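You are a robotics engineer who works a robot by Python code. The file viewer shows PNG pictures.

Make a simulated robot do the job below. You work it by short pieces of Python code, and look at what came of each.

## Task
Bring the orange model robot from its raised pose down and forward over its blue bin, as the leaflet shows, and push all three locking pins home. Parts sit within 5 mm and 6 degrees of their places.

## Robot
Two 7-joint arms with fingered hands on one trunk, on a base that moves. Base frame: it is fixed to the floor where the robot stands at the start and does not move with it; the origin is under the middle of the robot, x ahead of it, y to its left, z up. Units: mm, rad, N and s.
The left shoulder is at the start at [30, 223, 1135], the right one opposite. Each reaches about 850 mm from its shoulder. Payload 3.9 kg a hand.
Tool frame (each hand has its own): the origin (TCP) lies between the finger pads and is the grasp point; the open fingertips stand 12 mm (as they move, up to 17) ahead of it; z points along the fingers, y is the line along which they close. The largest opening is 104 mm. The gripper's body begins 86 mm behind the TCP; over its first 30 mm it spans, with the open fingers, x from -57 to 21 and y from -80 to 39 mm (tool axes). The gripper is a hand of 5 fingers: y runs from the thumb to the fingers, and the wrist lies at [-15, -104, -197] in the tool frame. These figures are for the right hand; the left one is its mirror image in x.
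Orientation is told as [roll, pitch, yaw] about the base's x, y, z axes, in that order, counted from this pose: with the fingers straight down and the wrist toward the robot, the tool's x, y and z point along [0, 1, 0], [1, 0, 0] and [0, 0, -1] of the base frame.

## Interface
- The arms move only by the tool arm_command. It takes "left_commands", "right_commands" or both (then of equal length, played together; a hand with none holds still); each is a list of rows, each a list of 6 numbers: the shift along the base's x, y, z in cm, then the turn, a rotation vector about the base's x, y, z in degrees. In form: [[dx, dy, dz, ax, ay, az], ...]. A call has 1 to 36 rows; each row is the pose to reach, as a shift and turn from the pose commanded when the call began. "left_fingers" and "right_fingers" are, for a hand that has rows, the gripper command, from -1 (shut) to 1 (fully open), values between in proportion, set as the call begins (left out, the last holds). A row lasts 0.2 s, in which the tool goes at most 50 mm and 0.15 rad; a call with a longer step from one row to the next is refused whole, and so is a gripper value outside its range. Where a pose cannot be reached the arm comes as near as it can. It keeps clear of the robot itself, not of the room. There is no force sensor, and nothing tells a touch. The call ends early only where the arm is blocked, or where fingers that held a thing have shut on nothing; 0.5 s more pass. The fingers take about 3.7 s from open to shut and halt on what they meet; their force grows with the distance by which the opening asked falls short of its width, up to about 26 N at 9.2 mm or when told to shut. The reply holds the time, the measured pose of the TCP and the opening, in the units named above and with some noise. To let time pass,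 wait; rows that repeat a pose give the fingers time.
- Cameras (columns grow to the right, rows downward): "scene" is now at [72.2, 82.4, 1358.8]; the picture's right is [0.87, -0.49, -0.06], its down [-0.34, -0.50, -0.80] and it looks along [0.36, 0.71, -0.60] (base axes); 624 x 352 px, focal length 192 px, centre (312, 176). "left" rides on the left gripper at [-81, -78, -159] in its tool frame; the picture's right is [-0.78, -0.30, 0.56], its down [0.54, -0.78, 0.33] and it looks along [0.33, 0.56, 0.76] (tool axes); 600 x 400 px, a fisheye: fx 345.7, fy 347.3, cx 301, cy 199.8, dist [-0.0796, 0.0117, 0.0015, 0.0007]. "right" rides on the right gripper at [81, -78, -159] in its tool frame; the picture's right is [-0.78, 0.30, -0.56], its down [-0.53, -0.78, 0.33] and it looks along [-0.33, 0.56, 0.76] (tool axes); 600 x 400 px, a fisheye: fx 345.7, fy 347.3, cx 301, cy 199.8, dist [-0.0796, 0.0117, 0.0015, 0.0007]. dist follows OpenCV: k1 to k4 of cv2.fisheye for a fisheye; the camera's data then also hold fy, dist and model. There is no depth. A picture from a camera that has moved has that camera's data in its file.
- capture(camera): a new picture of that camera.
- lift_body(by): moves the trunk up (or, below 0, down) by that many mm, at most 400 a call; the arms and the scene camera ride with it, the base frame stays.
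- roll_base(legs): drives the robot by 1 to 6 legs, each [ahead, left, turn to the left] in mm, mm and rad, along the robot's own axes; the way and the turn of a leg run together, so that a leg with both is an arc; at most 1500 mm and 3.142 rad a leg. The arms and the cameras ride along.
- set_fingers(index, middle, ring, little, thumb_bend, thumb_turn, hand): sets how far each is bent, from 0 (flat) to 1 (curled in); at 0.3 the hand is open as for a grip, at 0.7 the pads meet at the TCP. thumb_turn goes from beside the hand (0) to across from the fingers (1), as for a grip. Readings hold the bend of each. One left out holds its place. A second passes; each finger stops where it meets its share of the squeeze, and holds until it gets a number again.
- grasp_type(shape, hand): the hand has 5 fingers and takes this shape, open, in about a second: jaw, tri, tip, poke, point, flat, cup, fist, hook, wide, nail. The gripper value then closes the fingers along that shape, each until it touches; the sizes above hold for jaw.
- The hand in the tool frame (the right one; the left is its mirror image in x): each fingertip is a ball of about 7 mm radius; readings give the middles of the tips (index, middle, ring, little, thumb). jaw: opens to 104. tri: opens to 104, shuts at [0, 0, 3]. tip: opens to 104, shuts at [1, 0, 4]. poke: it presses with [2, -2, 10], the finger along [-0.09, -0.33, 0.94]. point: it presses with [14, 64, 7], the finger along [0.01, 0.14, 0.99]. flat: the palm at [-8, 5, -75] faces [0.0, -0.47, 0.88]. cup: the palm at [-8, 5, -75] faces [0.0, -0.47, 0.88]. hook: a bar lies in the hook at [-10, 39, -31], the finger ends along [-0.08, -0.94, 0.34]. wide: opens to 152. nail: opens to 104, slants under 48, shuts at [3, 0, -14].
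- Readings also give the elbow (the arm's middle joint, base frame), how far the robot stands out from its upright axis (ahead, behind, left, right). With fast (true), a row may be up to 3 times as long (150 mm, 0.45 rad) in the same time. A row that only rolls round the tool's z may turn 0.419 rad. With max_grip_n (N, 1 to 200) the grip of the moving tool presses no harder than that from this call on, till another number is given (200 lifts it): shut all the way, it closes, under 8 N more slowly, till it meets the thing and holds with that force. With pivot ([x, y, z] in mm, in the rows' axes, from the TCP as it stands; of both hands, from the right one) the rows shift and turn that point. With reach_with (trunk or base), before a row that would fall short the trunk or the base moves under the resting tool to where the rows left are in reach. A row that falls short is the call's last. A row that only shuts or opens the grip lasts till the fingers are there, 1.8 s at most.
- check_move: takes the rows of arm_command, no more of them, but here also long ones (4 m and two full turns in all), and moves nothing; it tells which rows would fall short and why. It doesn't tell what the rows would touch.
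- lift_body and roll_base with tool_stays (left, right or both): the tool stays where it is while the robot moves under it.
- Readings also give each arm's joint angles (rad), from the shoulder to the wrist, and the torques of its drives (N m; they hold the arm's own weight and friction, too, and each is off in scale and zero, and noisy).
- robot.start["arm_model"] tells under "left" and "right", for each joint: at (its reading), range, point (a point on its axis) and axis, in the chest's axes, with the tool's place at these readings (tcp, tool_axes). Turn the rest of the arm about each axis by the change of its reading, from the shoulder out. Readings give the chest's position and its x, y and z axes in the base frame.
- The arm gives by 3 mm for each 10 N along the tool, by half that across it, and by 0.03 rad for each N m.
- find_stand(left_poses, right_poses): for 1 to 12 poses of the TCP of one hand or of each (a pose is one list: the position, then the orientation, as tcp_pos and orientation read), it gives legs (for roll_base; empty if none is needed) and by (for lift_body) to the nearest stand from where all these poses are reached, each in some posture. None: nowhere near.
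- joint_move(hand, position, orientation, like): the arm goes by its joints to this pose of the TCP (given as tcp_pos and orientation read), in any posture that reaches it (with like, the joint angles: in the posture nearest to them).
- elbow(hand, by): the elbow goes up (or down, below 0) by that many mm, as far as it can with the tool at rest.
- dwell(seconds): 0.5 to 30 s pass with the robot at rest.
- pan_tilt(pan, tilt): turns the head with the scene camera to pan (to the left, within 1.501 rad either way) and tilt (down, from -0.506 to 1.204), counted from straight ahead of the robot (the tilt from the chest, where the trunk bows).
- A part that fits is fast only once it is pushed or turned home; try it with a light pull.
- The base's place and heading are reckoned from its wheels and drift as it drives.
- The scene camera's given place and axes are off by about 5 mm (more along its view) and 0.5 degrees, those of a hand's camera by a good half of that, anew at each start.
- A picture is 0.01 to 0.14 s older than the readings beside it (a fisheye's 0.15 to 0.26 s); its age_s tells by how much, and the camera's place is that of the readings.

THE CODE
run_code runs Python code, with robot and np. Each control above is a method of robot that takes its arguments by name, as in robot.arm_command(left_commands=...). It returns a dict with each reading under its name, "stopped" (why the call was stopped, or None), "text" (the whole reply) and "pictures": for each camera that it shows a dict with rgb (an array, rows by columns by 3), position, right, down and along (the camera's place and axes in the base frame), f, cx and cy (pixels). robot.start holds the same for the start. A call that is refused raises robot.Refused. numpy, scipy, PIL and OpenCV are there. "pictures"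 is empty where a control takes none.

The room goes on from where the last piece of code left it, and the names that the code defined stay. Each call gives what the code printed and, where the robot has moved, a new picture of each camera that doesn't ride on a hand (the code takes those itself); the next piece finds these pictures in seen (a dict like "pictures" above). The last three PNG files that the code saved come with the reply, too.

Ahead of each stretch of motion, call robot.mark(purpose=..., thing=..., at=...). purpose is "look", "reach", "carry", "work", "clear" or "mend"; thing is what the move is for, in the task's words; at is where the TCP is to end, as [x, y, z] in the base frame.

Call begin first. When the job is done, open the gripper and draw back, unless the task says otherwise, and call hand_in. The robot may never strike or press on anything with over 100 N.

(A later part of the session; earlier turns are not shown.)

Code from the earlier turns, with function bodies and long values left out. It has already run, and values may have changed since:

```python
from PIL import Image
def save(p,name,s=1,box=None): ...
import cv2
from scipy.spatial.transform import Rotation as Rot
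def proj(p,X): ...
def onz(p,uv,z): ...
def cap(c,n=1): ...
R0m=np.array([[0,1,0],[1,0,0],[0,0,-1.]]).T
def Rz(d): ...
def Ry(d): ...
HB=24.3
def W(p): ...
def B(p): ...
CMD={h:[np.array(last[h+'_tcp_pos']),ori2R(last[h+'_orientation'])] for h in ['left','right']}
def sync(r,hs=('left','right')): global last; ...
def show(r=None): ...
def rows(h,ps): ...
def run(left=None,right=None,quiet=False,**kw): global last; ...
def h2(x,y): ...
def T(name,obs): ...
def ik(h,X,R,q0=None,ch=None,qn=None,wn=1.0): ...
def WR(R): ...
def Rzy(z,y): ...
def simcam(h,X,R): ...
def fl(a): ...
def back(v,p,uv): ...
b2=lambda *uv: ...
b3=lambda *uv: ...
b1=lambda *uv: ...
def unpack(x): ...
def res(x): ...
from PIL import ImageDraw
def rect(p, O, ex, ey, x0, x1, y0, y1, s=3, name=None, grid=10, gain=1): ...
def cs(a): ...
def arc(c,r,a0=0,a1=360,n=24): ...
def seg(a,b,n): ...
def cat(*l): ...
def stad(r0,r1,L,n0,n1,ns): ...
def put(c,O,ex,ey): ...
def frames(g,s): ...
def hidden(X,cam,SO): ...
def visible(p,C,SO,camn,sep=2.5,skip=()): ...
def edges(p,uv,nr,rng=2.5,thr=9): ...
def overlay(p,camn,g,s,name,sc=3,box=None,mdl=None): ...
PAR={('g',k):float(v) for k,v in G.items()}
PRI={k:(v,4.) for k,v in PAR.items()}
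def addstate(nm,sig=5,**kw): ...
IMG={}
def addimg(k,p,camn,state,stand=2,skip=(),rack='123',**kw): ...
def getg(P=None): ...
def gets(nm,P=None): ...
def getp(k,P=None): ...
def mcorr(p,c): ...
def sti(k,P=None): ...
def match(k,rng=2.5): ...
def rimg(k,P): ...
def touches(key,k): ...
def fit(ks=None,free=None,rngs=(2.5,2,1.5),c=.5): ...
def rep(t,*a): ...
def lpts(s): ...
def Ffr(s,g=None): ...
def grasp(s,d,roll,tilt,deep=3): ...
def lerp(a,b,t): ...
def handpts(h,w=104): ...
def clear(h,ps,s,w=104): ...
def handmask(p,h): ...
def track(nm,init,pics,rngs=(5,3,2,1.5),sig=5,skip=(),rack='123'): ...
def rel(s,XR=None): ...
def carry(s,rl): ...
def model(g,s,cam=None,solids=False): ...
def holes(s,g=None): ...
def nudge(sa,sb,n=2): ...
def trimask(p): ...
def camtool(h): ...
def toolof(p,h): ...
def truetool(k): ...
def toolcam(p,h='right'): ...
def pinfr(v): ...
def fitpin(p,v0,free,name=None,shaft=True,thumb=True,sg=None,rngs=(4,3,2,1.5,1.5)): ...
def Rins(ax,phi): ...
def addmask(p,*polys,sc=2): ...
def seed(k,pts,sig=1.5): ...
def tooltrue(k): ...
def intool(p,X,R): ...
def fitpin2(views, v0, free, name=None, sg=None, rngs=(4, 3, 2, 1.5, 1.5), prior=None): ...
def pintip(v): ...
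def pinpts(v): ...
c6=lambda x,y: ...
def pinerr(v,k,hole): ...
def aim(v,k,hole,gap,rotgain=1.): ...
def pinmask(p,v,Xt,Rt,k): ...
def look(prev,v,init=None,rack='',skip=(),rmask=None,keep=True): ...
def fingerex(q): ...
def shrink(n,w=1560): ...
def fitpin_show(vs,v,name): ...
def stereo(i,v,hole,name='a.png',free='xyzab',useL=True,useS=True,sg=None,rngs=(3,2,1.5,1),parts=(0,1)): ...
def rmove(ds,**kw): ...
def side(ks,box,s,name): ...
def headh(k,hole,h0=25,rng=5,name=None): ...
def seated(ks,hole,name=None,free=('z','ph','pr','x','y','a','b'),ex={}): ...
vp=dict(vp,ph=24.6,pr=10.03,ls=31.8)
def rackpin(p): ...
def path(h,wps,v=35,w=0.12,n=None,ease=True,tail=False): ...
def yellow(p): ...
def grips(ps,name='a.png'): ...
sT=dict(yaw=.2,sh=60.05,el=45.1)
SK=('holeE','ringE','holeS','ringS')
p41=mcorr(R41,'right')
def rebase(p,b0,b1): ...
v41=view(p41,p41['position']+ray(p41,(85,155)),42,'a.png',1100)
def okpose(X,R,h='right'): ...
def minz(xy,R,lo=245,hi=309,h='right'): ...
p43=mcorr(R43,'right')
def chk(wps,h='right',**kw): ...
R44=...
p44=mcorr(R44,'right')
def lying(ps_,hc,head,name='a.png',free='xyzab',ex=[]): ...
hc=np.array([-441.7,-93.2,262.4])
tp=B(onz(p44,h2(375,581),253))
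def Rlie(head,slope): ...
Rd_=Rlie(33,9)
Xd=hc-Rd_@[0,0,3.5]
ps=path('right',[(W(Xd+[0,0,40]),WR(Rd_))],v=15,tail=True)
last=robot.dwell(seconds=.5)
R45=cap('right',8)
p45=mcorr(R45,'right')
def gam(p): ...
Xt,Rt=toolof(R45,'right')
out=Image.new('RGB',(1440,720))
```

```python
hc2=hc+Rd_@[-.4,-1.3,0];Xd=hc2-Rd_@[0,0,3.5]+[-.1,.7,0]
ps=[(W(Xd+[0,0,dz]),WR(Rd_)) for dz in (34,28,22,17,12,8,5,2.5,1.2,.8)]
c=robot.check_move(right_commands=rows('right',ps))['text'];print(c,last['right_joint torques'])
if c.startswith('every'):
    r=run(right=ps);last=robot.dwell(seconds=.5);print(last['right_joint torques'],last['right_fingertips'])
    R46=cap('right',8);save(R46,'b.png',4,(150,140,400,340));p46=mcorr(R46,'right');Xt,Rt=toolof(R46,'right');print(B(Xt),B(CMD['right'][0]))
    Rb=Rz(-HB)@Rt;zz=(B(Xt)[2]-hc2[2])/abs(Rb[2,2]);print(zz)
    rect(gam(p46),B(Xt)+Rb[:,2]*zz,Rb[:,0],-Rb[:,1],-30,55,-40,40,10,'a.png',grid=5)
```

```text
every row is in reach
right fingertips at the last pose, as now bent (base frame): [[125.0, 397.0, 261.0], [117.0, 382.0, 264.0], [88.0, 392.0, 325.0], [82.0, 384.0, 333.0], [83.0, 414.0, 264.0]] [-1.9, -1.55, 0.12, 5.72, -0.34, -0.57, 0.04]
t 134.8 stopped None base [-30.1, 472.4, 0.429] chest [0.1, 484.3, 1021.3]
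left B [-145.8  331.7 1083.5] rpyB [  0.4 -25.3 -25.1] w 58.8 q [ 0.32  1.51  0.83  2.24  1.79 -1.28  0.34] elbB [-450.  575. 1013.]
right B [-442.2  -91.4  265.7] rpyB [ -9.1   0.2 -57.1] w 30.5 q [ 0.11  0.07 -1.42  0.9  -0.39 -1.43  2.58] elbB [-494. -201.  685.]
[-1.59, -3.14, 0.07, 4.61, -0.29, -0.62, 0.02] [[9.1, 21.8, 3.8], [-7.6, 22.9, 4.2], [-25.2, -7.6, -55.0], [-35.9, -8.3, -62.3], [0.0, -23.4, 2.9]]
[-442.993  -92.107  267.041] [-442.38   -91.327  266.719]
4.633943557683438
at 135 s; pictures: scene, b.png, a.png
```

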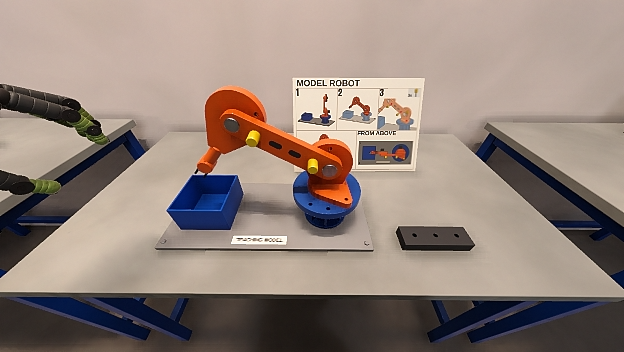

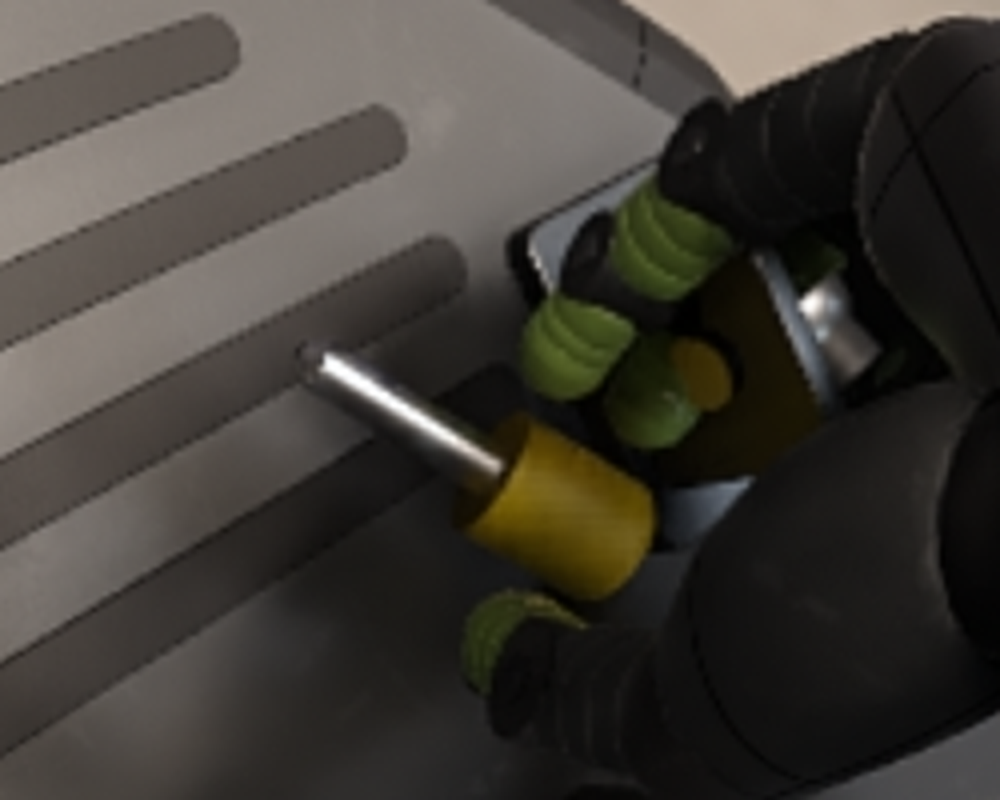

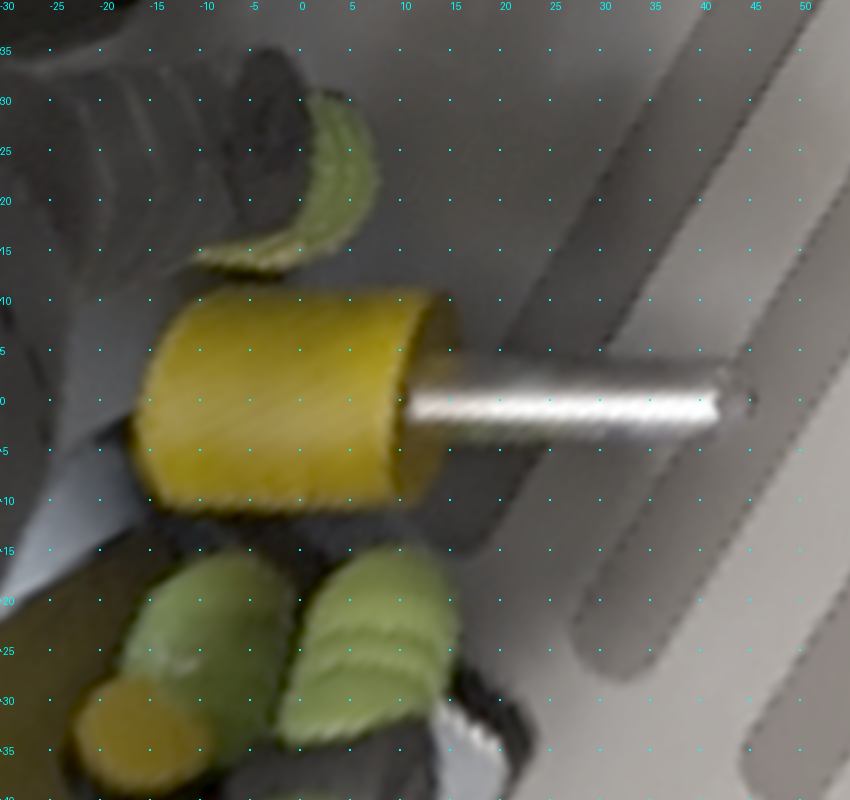

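```python
def toolview(p,z=3.5,s=6):
    q=gam(toolcam(p));xs=np.arange(-28,55,1/s);ys=np.arange(-35,35,1/s);U,V=np.meshgrid(xs,ys)
    uv=proj(q,np.stack([U,V,np.full_like(U,z)],-1)).astype(np.float32);im=Image.fromarray(cv2.remap(q['rgb'],uv[...,0],uv[...,1],cv2.INTER_LANCZOS4));D=ImageDraw.Draw(im)
    for x in range(-25,55,5):
        for y in range(-30,35,5):
            a,b=(x+28)*s,(y+35)*s;e=1.5 if x==0 or y==0 else .5;D.rectangle([a-e,b-e,a+e,b+e],fill=(0,255,255))
    return im
def toolviews(ps_,name='a.png',**kw):
    I=[toolview(p,**kw) for p in ps_];w,h=I[0].size;out=Image.new('RGB',(w*min(3,len(I)),h*((len(I)+2)//3)))
    for j,im in enumerate(I): out.paste(im,(w*(j%3),h*(j//3)))
    out.save(name)
r=run(right=[tuple(CMD['right'])],right_fingers=-0.712);print(r['right_fingertips'])
R47=cap('right',6)
r=rmove([[0,0,3],[0,1,8],[2,5,15],[5,12,22],[8,20,27],[9,22,28]]);print(r['right_fingertips'])
R48=cap('right',6);toolviews([R46,R47,R48])
```

```text
t 136.8 stopped None base [-30.1, 472.4, 0.429] chest [-0.0, 484.3, 1021.3]
left B [-145.8  331.7 1083.5] rpyB [  0.4 -25.3 -25.1] w 58.8 q [ 0.32  1.51  0.83  2.24  1.79 -1.28  0.34] elbB [-450.  575. 1013.]
right B [-442.7  -91.2  265.7] rpyB [ -9.1   0.2 -57.1] w 17.7 q [ 0.11  0.07 -1.42  0.9  -0.39 -1.43  2.58] elbB [-493. -203.  685.]
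[[7.7, 17.1, 3.8], [-9.2, 16.0, 2.9], [-24.2, -7.3, -61.0], [-35.6, -7.3, -67.0], [-0.6, -13.0, 2.2]]
t 138.3 stopped None base [-30.1, 472.4, 0.429] chest [-0.1, 484.3, 1021.7]
left B [-145.8  331.7 1083.5] rpyB [  0.4 -25.3 -25.1] w 58.8 q [ 0.32  1.51  0.82  2.24  1.79 -1.28  0.34] elbB [-450.  575. 1013.]
right B [-433.1  -69.3  294.2] rpyB [ -8.9   0.2 -57.1] w 17.6 q [ 0.13  0.08 -1.44  1.03 -0.35 -1.55  2.54] elbB [-490. -207.  690.]
[[8.7, 16.3, 4.1], [-8.9, 16.2, 4.1], [-24.3, -4.4, -66.4], [-37.2, -5.4, -70.3], [0.4, -14.5, 2.4]]
at 138 s; pictures: scene, a.png
```

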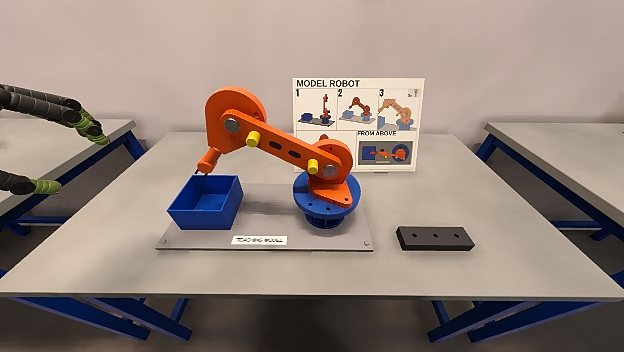

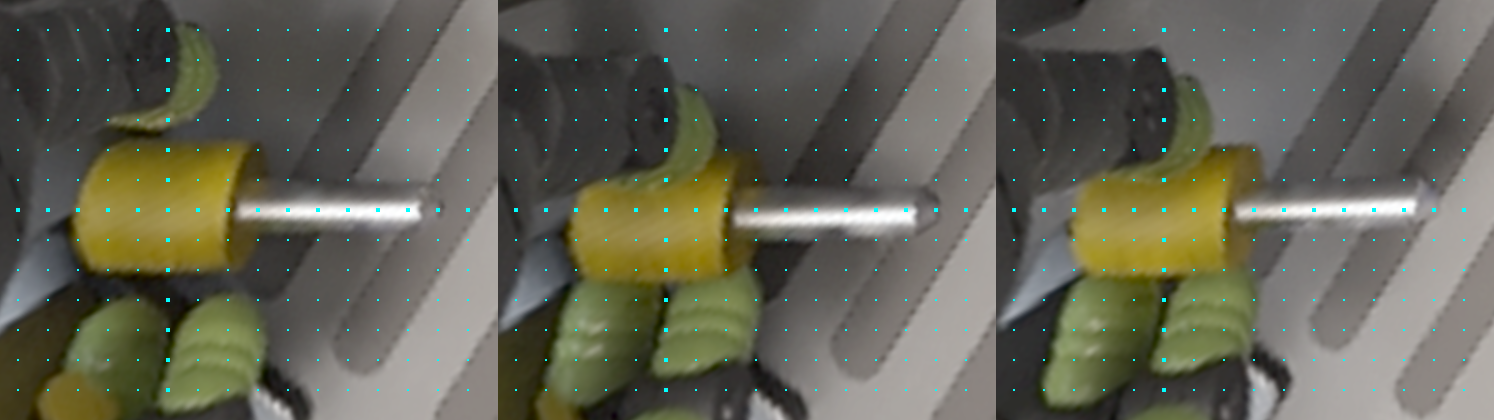

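```python
last=robot.dwell(seconds=4);print(last['right_width'],last['right_fingertips'])
R49=cap('right',6);toolviews([R48,R49],s=9)
```

```text
17.6 [[8.7, 16.3, 4.1], [-9.5, 16.4, 3.2], [-24.3, -4.4, -66.4], [-37.2, -5.4, -70.3], [0.4, -14.5, 2.4]]
at 142 s; pictures: scene, a.png
```

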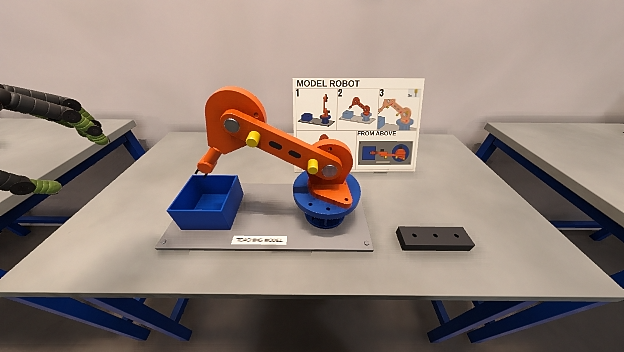

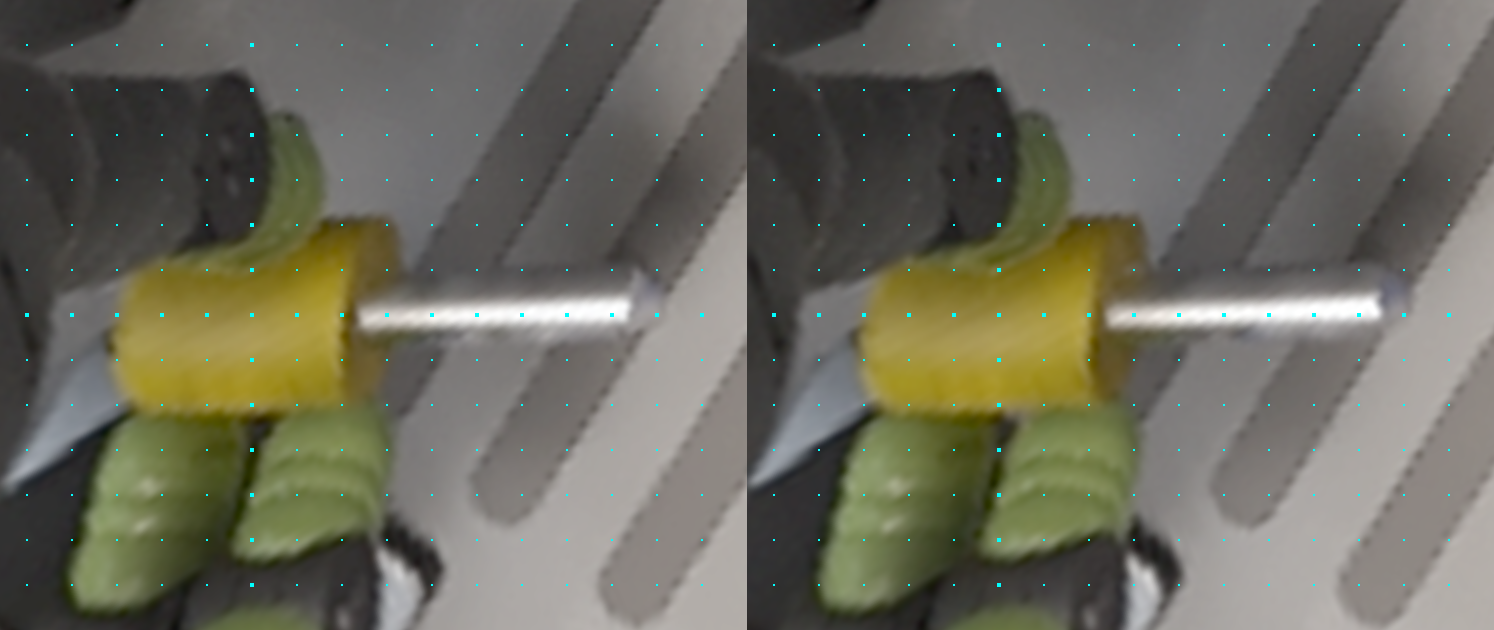

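```python
hp,ax=holes(gets('f'))['B']
robot.mark(purpose='carry',thing='second locking pin',at=fl(W(hp+[0,0,17])))
r=robot.lift_body(by=110,tool_stays='left');sync(r);show()
R50=cap('right',6);toolviews([R48,R49,R50])
Rv=Rz(25)@Rzy([1,0,0],[0,1,0]);TIPv=np.array([44,-1,4.5])
wpA=[(W([-390,-220,620]),WR(Ry(8)@Rz(-10)@R0m)),(W([-350,-430,810]),WR(Ry(5)@Rz(35)@R0m)),(W([-270,-420,900]),WR(Ry(-8)@Rz(55)@R0m)),(W([-150,-300,960]),WR(Ry(-25)@Rz(75)@R0m))]
c,psA=chk(wpA,v=38,w=.12);print(len(psA),c)
q=np.array(last['right_joint angles'])
for X,R in psA:
    q,e,P=ik('right',X,R,q);Hp=B(X+np.r_[handpts('right',18),[TIPv]]@R.T);low=Hp[Hp[:,2]<850]
    print(P[3].round(),P[5].round(),low[:,0].max().round() if len(low) else '-',end=' | ')
c,_=chk(wpA+[(W(hp+[0,0,20]-Rv@TIPv),WR(Rv)),(W(hp+[0,0,-28]-Rv@TIPv),None)],v=45,w=.14);print(c)
```

```text
t 144.7 stopped None base [-30.1, 472.4, 0.429] chest [-39.1, 466.4, 1136.3]
left B [-146.5  331.4 1083.2] rpyB [  0.4 -25.3 -25.1] w 58.8 q [ 0.06  1.21  0.6   2.36  1.45 -1.18  0.24] elbB [-491.  558. 1032.]
right B [-433.5  -70.8  404. ] rpyB [ -9.2   0.3 -57. ] w 17.6 q [ 0.07  0.06 -1.45  0.95 -0.28 -1.5   2.5 ] elbB [-503. -199.  809.]
23 every row is in reach
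[-501. -243.  809.] [-479.   -0.  628.] -393.0 | [-497. -283.  816.] [-480.  -27.  655.] -387.0 | [-490. -321.  829.] [-481.  -55.  683.] -380.0 | [-483. -357.  846.] [-481.  -85.  712.] -372.0 | [-475. -393.  869.] [-480. -118.  742.] -365.0 | [-469. -428.  900.] [-477. -152.  773.] -358.0 | [-466. -461.  939.] [-472. -189.  806.] -350.0 | [-469. -492.  988.] [-466. -229.  838.] -343.0 | [-479. -515. 1045.] [-461. -272.  865.] -338.0 | [-496. -527. 1107.] [-454. -316.  894.] -328.0 | [-515. -527. 1167.] [-446. -362.  922.] -318.0 | [-537. -517. 1215.] [-436. -407.  951.] -308.0 | [-571. -504. 1240.] [-424. -451.  980.] -299.0 | [-594. -494. 1250.] [-412. -494. 1007.] -291.0 | [-603. -491. 1252.] [-394. -505. 1033.] -289.0 | [-607. -490. 1250.] [-374. -508. 1056.] - | [-607. -492. 1244.] [-354. -512. 1079.] - | [-601. -496. 1238.] [-334. -502. 1094.] - | [-588. -502. 1233.] [-315. -480. 1103.] - | [-574. -508. 1225.] [-297. -460. 1111.] - | [-557. -514. 1215.] [-279. -441. 1119.] - | [-539. -520. 1200.] [-262. -423. 1126.] - | [-519. -525. 1178.] [-245. -405. 1134.] - | every row is in reach
at 145 s; pictures: scene, a.png
```

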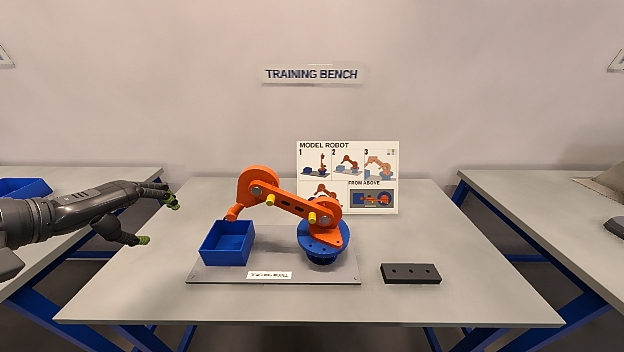

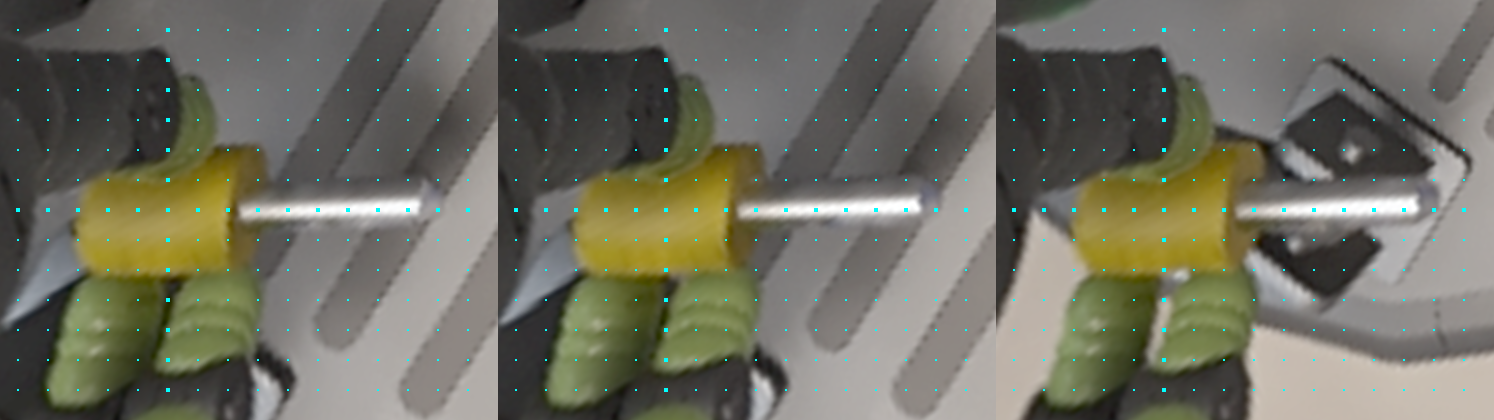

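```python
r=run(right=psA);R51=cap('right',6);toolviews([R48,R50,R51])
psB=path('right',[(W(hp+[0,0,22]-Rv@TIPv),WR(Rv))],v=25,w=.11,tail=True)
for Xl,Rl in [([-140,215,1010],Rz(-42)@Ry(-35)@R0m),([-135,190,1000],Rz(-45)@Ry(-40)@R0m)]:
    p=simcam('left',W(Xl),WR(Rl));print(B(p['position']).round(),(2*proj(p,W([hp,hp+[0,0,70],holes(sT)['E'][0],holes(sT)['S'][0]]))).round().tolist())
psL=path('left',[(W(Xl),WR(Rl))],n=len(psB))
print(robot.check_move(right_commands=rows('right',psB),left_commands=rows('left',psL))['text'][:200],clear('right',psB,sT,18),clear('left',psL,sT,60),[B(X+R@TIPv).round().tolist() for X,R in psB[::2]])
```

```text
t 149.9 stopped None base [-30.1, 472.4, 0.429] chest [-38.2, 465.0, 1137.0]
left B [-148.2  328.9 1084.3] rpyB [  0.5 -25.3 -25.2] w 58.8 q [ 0.06  1.21  0.6   2.36  1.45 -1.18  0.23] elbB [-495.  558. 1030.]
right B [-150.7 -298.8  963.6] rpyB [-24.1  -6.4  76. ] w 17.6 q [ 0.77  1.76 -0.79  2.17 -1.    0.68  1.9 ] elbB [-522. -522. 1177.]
[-310.  259. 1096.] [[913.0, 263.0], [855.0, 167.0], [554.0, 269.0], [755.0, 237.0]]
[-307.  248. 1072.] [[898.0, 309.0], [835.0, 209.0], [511.0, 309.0], [728.0, 281.0]]
every row is in reach
left fingertips at the last pose, as now bent (base frame): [[293.0, 767.0, 1022.0], [299.0, 782.0, 1023.0], [303.0, 798.0, 1026.0], [303.0, 815.0, 1036.0], [241.0, 793.0, 975.0] [173. 156. 137. 120. 103.  85.  65.  47.  43.  35.  31.  20.  18.] [89. 81. 80. 73. 70. 67. 60. 56. 50. 47. 45. 45. 44.] [[-180.0, -274.0, 937.0], [-164.0, -239.0, 935.0], [-142.0, -196.0, 934.0], [-118.0, -148.0, 935.0], [-94.0, -103.0, 938.0], [-74.0, -65.0, 942.0], [-65.0, -48.0, 944.0]]
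at 150 s; pictures: scene, a.png
```

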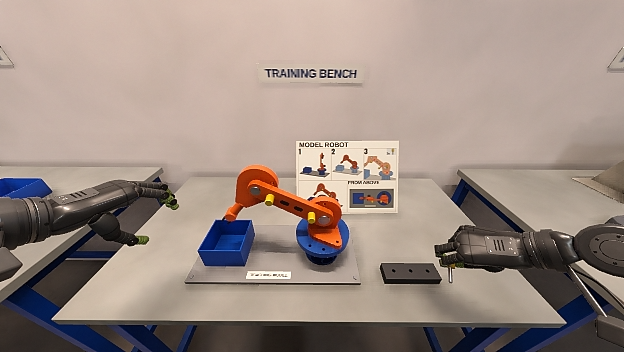

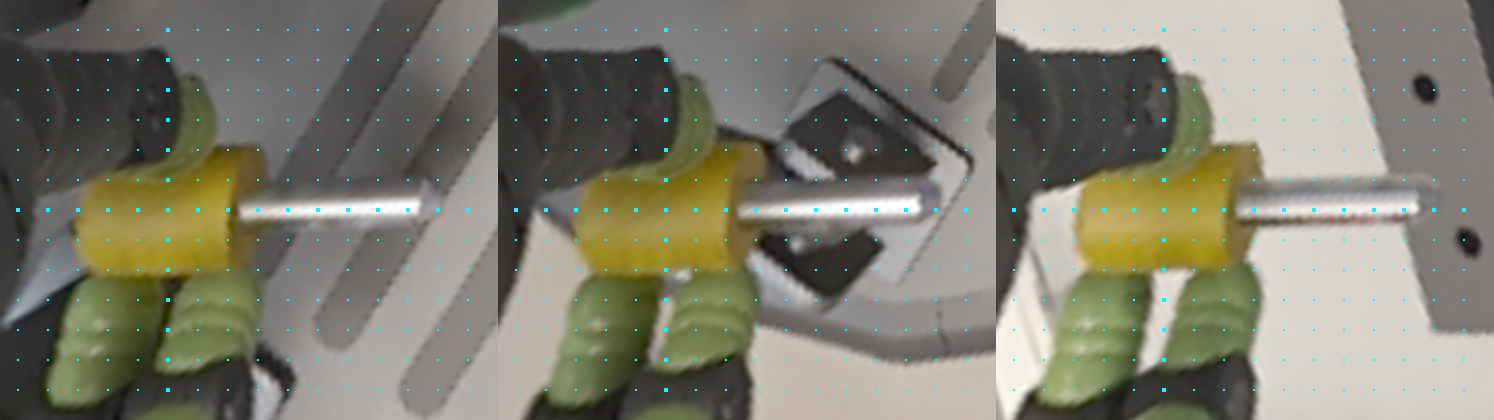

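```python
r=run(right=psB);last=robot.dwell(seconds=.5)
R52=cap('right',10);L52=cap('left',12);S52=cap('scene',10)
save(R52,'a.png',2);save(L52,'b.png',8,(470,10,600,140));save(S52,'c.png',10,(295,190,385,280))
```

```text
t 152.7 stopped None base [-30.1, 472.5, 0.429] chest [-39.1, 465.7, 1137.9]
left B [-146.4  329.7 1083.3] rpyB [  0.4 -25.2 -25.1] w 58.8 q [ 0.06  1.21  0.6   2.36  1.45 -1.18  0.23] elbB [-495.  558. 1030.]
right B [-68.2 -48.7 987.6] rpyB [-89.7   0.  115. ] w 17.6 q [ 1.12  1.11 -1.44  2.18 -1.9  -0.14  1.52] elbB [-359. -483. 1056.]
at 153 s; pictures: scene, a.png, b.png, c.png
```

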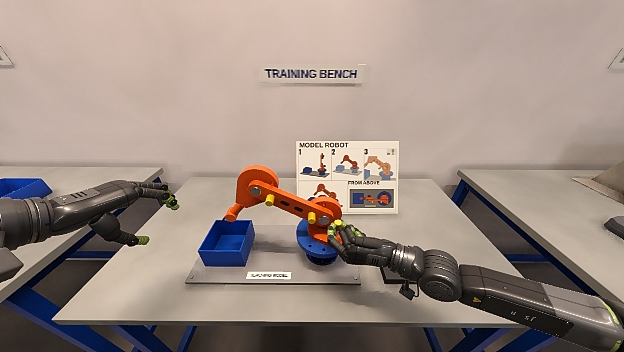

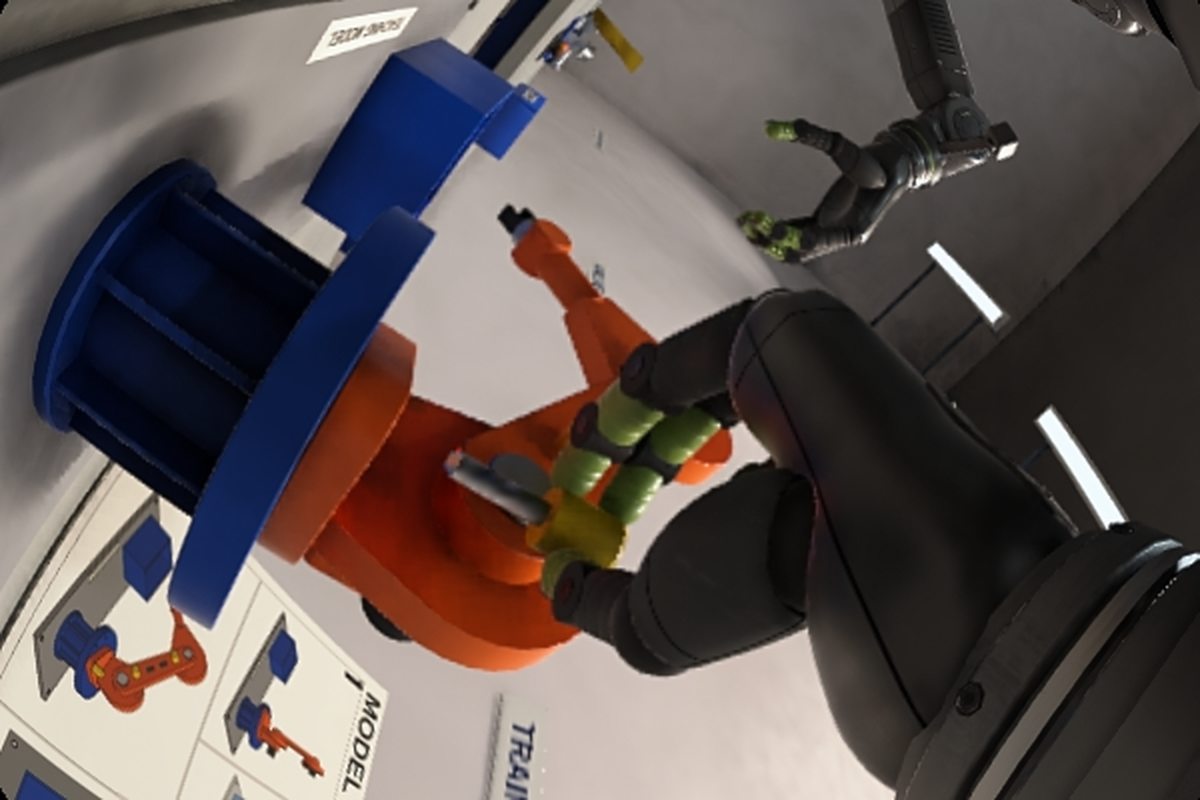

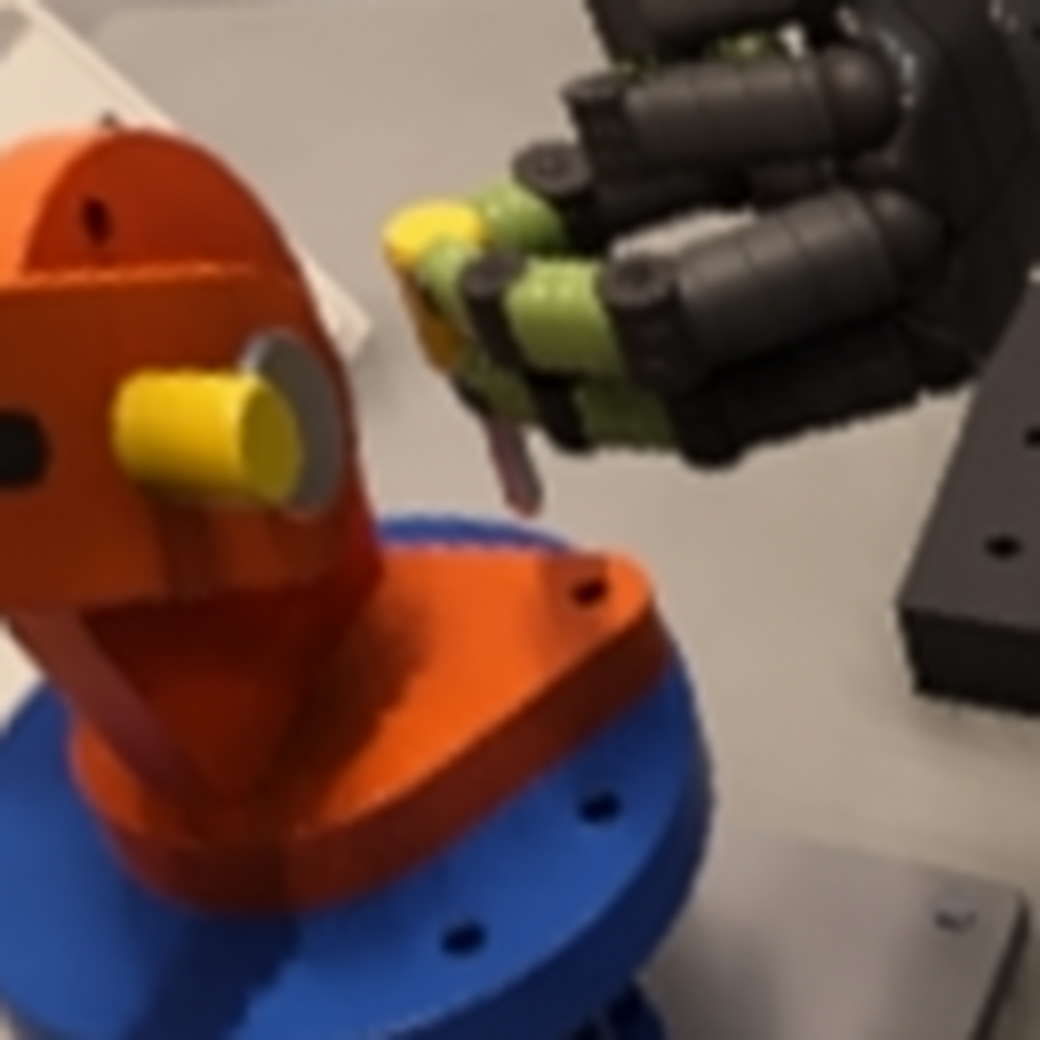

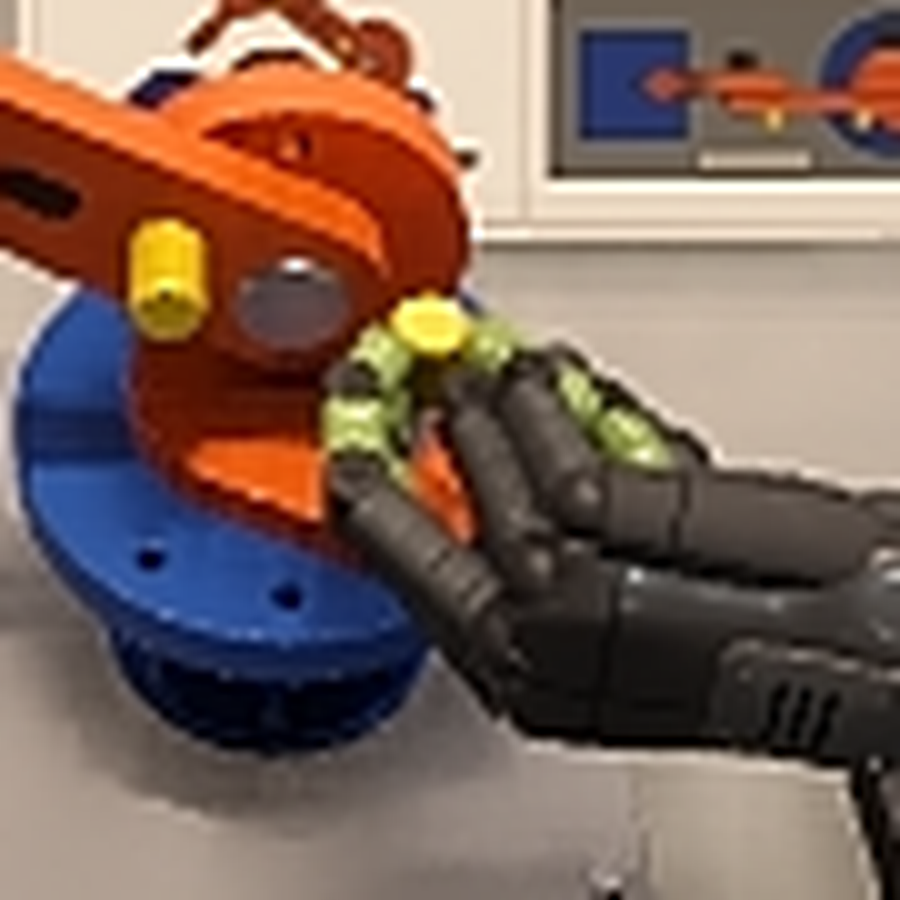

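```python
Qx=np.array([[0,0,1],[0,1,0],[-1,0,0.]])
RHv=[(1200,520),(1090,510),(840,275),(760,280),(620,340),(545,470),(540,482),(452,440),(435,475),(515,530),(535,600),(640,685),(810,650),(860,760),(900,800),(1200,800)]
def lookB(i,ps_,prev=None):
    ks=['R%d'%i,'L%d'%i,'S%d'%i];nm='t%d'%i;addstate(nm,sig=.5,**gets('f'))
    for k,c,p in zip(ks,['right','left','scene'],ps_):
        addimg(k,p,c,nm,skip=SK+('bin*','wr*','sh0','eh0'),rack='')
        if prev:
            for j in range(6): PAR[('e',k,j)]=PAR[('e',k[0]+str(prev),j)]
        if c=='right':
            for j in range(6): PRI[('e',k,j)]=(0,2.5)
        p['mask']=np.zeros(p['rgb'].shape[:2],np.uint8)
    addmask(ps_[0],RHv);handmask(ps_[1],'left')
    Xt,Rt=tooltrue(ks[0])
    for k in ks[1:]:
        q=intool(getp(k),Xt,Rt)
        for X in np.r_[handpts('right',18)[:-2],[[0,0,4],[20,0,4],[35,0,4]]]:
            cv2.circle(IMG[k]['p']['mask'],tuple(int(a) for a in proj(q,X)),int((14 if X[0]<15 else 9)*q['f']/np.linalg.norm(X-q['position'])),1,-1)
    fit(ks,lambda k:k[0] in 'se',(8,6,4,3,2,1.5,1.5));rep('s',nm);rep('e',ks[0])
lookB(52,[R52,L52,S52])
overlay(getp('R52'),'right',getg(),sti('R52'),'b.png',3.5,(60,80,380,350))
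def stereoB(i,v,name='a.png',sg=None,parts=(0,1),rngs=(3,2,1.5,1)):
    Xt,Rt=tooltrue('R%d'%i);Rq=Rt@Qx;vs=[]
    for c in 'RLS':
        p=getp('%s%d'%(c,i));q0=intool(p,Xt,Rt);ex=[]
        if c=='R': ex=[[(267,292),(270,279),(277,271),(288,273),(305,281),(312,286),(325,330),(275,330)]]
        else:
            for X in [(9,16,4),(-9,16,4),(9,22,-2),(-9,22,-2),(9,29,-9),(-9,29,-9),(9,35,-18),(0,-15,3)]+([(-25,-5,-40),(10,0,0),(25,0,0),(40,0,0)] if c=='S' else []):
                X=np.array(X,float);ex.append(proj(q0,X)+cs(np.arange(12)*30)*8.5*q0['f']/np.linalg.norm(X-q0['position']))
        vs.append((intool(p,Xt,Rq),parts,ex))
    v=fitpin2(vs,v,list('xyzab'),None,rngs=rngs,sg=sg or dict(x=1.5,y=1.5,z=1.5,a=3,b=3));fitpin_show(vs,v,name)
    tip=B(Xt+Rq@pintip(v));a=Rz(-HB)@Rq@pinfr(v)[1];hp,ax=holes(gets('t%d'%i))['B']
    print('tip-hole',(tip-hp).round(2),'axis err deg',np.degrees(a-ax).round(2),'tcp true-cmd',(B(Xt)-B(CMD['right'][0])).round(1));return v,tip-hp,a
v52,er,a52=stereoB(52,dict(vp,x=-3.5,y=.3,z=-12,a=0,b=-1.5))
print(T('tip',[(getp('R52'),h2(452,459)),(getp('L52'),(470+527.5/8-.5,10+509.5/8-.5))])-holes(gets('t52'))['B'][0])
```

```text
{'R52': (205, 0.33), 'L52': (379, 0.21), 'S52': (249, 0.17)}
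t52.yaw=0.36(0.11), t52.sh=60.10(0.08), t52.el=45.79(0.16)
R52.0=1.34(0.62), R52.1=-3.04(0.81), R52.2=-2.76(0.50), R52.3=0.75(0.98), R52.4=1.19(0.78), R52.5=-3.23(0.71)
x=-7.89(0.34) y=1.08(0.28) z=-12.19(0.21) a=1.73(1.19) b=-1.37(0.61) tip [-6.19 -0.26 44.17] res 0.19
tip-hole [ 0.29  2.59 20.2 ] axis err deg [-1.76 -1.9   0.06] tcp true-cmd [-0.2  1.  -1.6]
tip [-61.9 -41.7 943.8] [array([0.1, 0.2]), array([0. , 0.1])]
[ 3.418  6.706 21.841]
at 153 s; pictures: b.png, a.png
```

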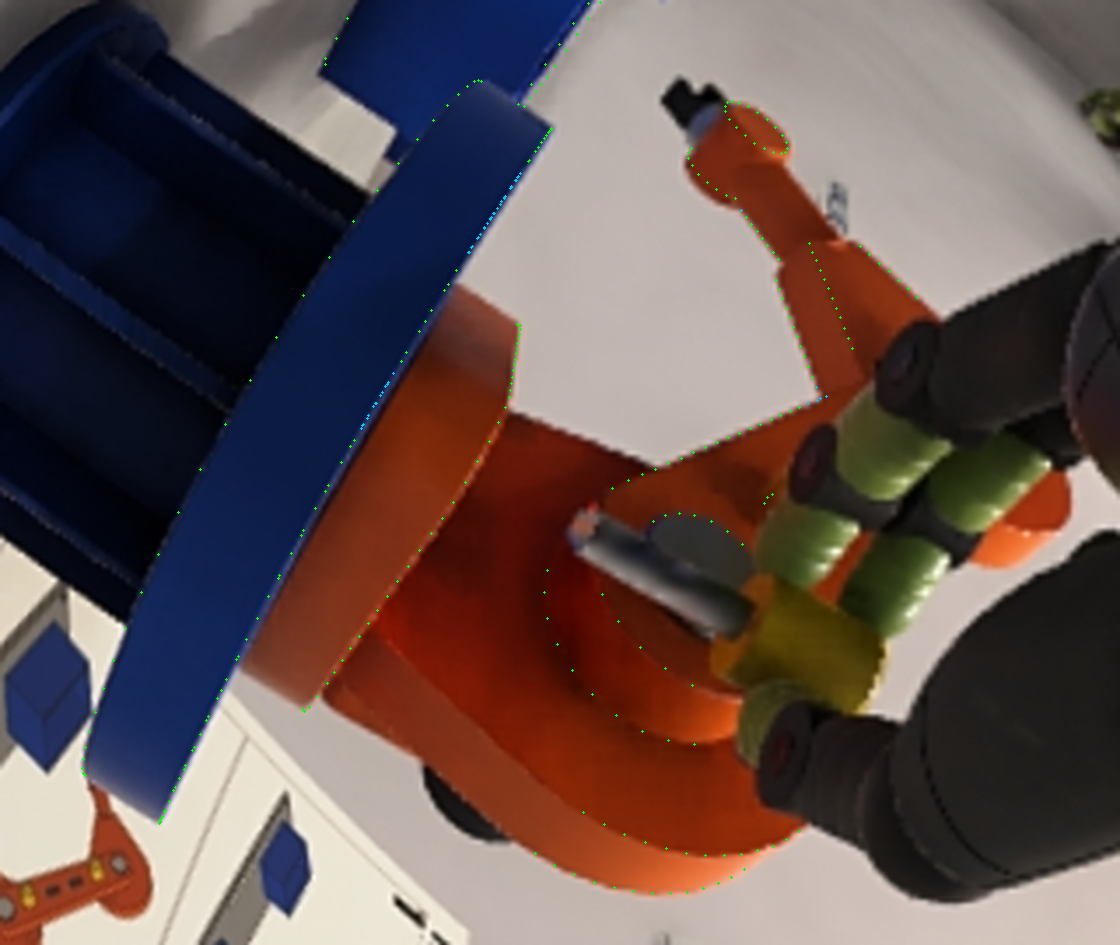

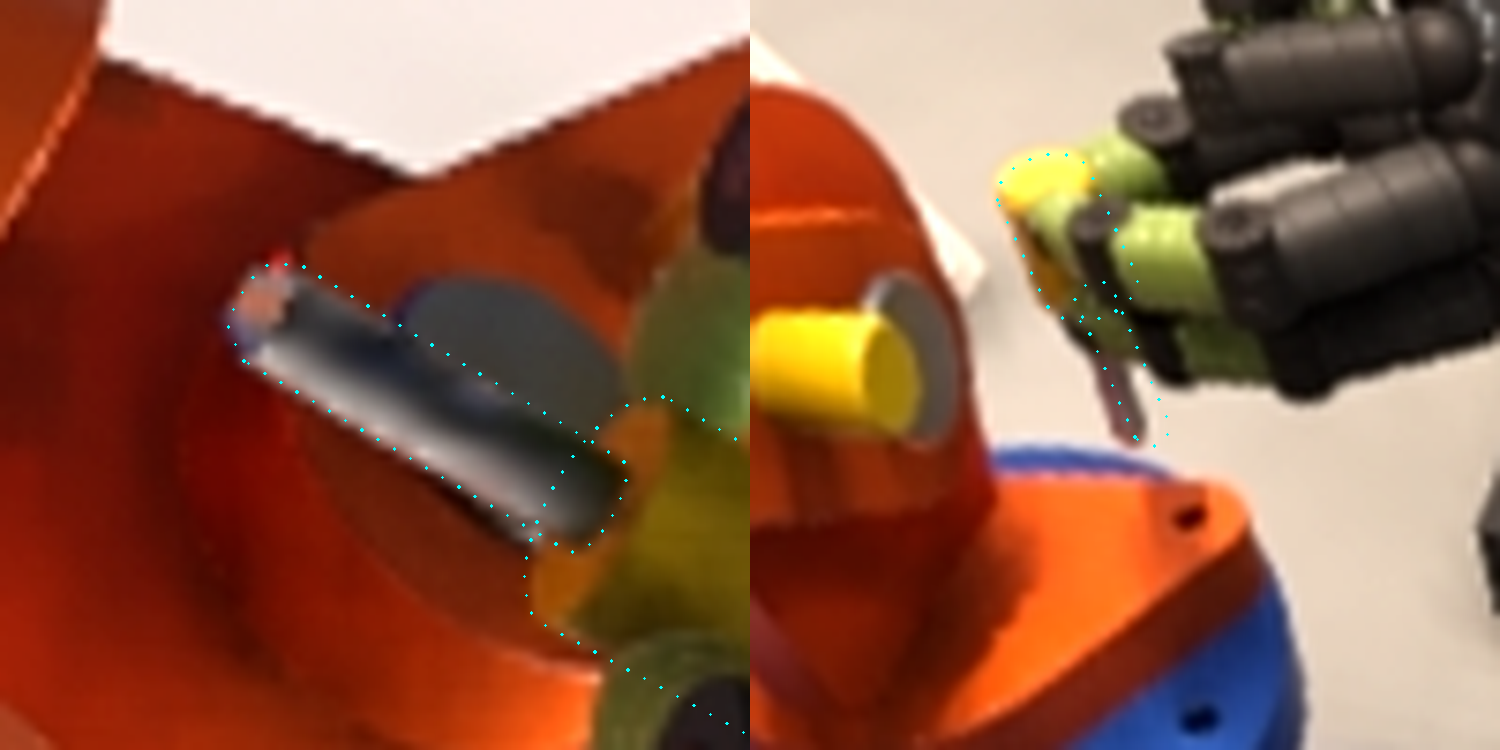

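```python
v52,er,a52=stereoB(52,dict(v52,x=-8,a=-2.6,b=0.6,z=-13.5),rngs=(2,1.5,1.2,1))
toolviews([R48,R51,R52],'b.png')
```

```text
x=-7.23(0.32) y=0.79(0.26) z=-12.69(0.13) a=-3.37(0.55) b=0.84(0.38) tip [-10.55   1.61  43.61] res 0.22
tip-hole [ 3.45  6.12 20.73] axis err deg [1.93 2.25 0.08] tcp true-cmd [-0.2  1.  -1.6]
at 153 s; pictures: a.png, b.png
```

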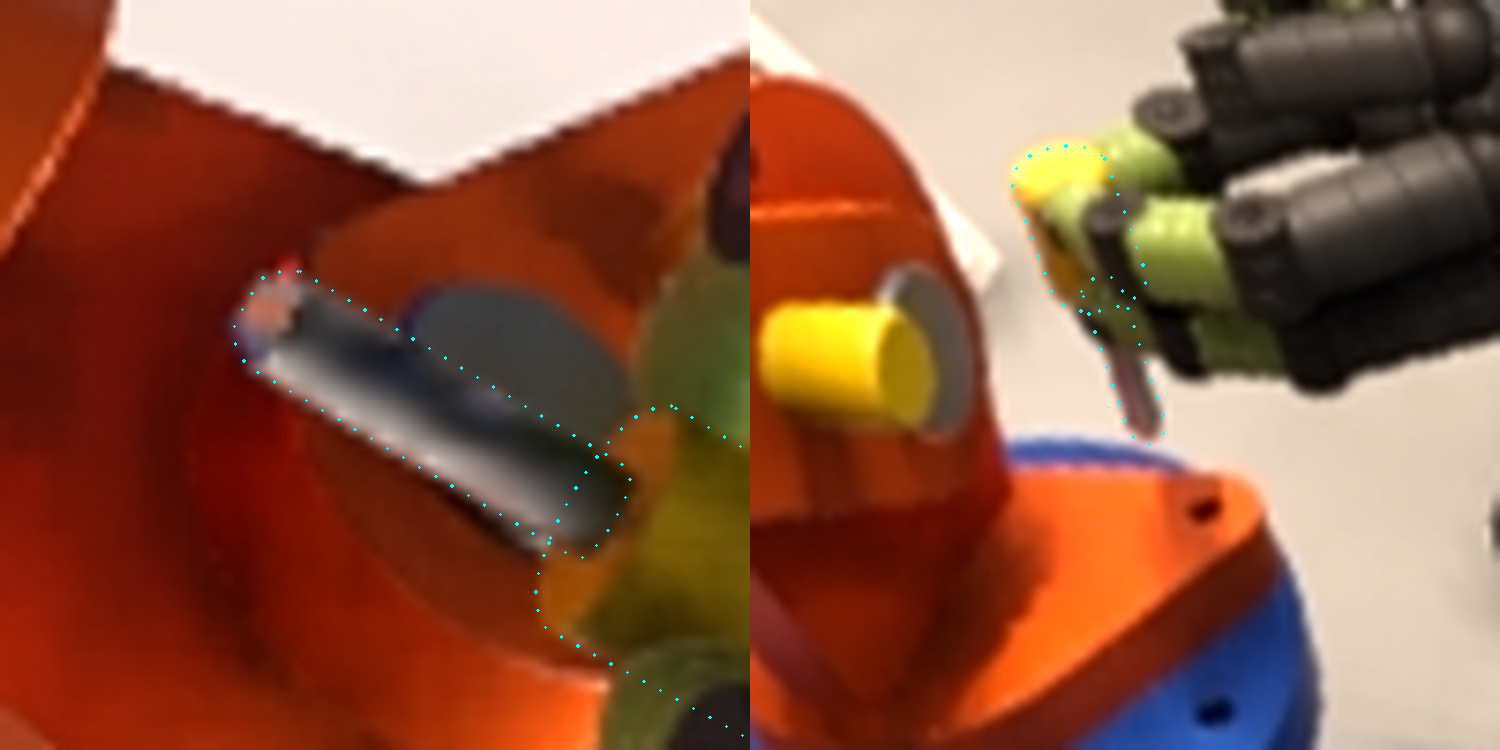

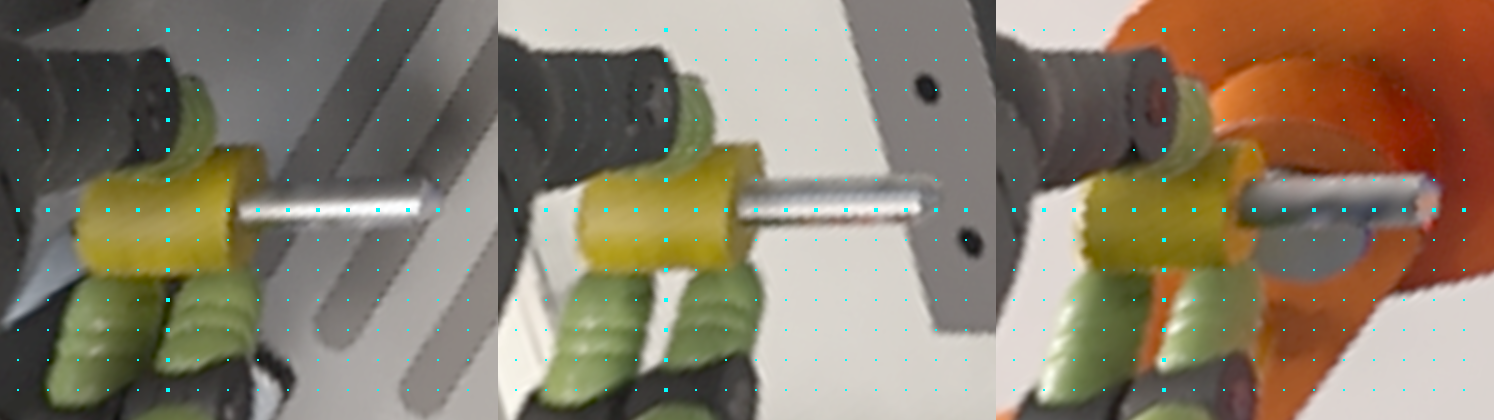

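```python
def aimB(v,i,gap,rotgain=1):
    Xt,Rt=tooltrue('R%d'%i);Rq=Rt@Qx;tip=Xt+Rq@pintip(v);a=Rq@pinfr(v)[1];hp,ax=holes(gets('t%d'%i))['B']
    D=Rot.from_rotvec(np.cross(a,ax)*rotgain).as_matrix();return CMD['right'][0]+W(hp)-gap*ax-D@(tip-Xt)-Xt,D@CMD['right'][1]
tgt=aimB(v52,52,4,.9);ps=path('right',[tgt],n=2,tail=True);ps.append(ps[-1])
r=run(right=ps)
R53=cap('right',8);L53=cap('left',10);S53=cap('scene',6)
lookB(53,[R53,L53,S53],52);v53,er,a53=stereoB(53,v52,rngs=(2,1.5,1.2,1));toolviews([R51,R52,R53],'b.png')
```

```text
t 154.4 stopped None base [-30.1, 472.4, 0.429] chest [-39.1, 465.6, 1137.8]
left B [-146.5  329.6 1083.3] rpyB [  0.4 -25.3 -25.1] w 58.8 q [ 0.06  1.21  0.6   2.36  1.45 -1.18  0.23] elbB [-495.  558. 1030.]
right B [-72.8 -52.7 972.6] rpyB [-87.3   1.3 115.1] w 17.6 q [ 1.13  1.12 -1.48  2.18 -1.92 -0.12  1.54] elbB [-362. -486. 1059.]
{'R53': (148, 0.37), 'L53': (378, 0.19), 'S53': (252, 0.17)}
t53.yaw=0.35(0.11), t53.sh=60.06(0.09), t53.el=45.77(0.16)
R53.0=-0.93(0.79), R53.1=-3.05(0.92), R53.2=-3.29(0.62), R53.3=1.64(1.18), R53.4=-0.04(1.06), R53.5=-1.66(0.86)
x=-7.15(0.34) y=1.14(0.27) z=-12.89(0.17) a=-3.26(0.70) b=0.25(0.44) tip [-10.36   1.38  43.41] res 0.14
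tip-hole [-0.75 -0.94  5.38] axis err deg [ 0.86 -0.47  0.01] tcp true-cmd [-1.3  0.5 -0.4]
at 154 s; pictures: scene, a.png, b.png
```

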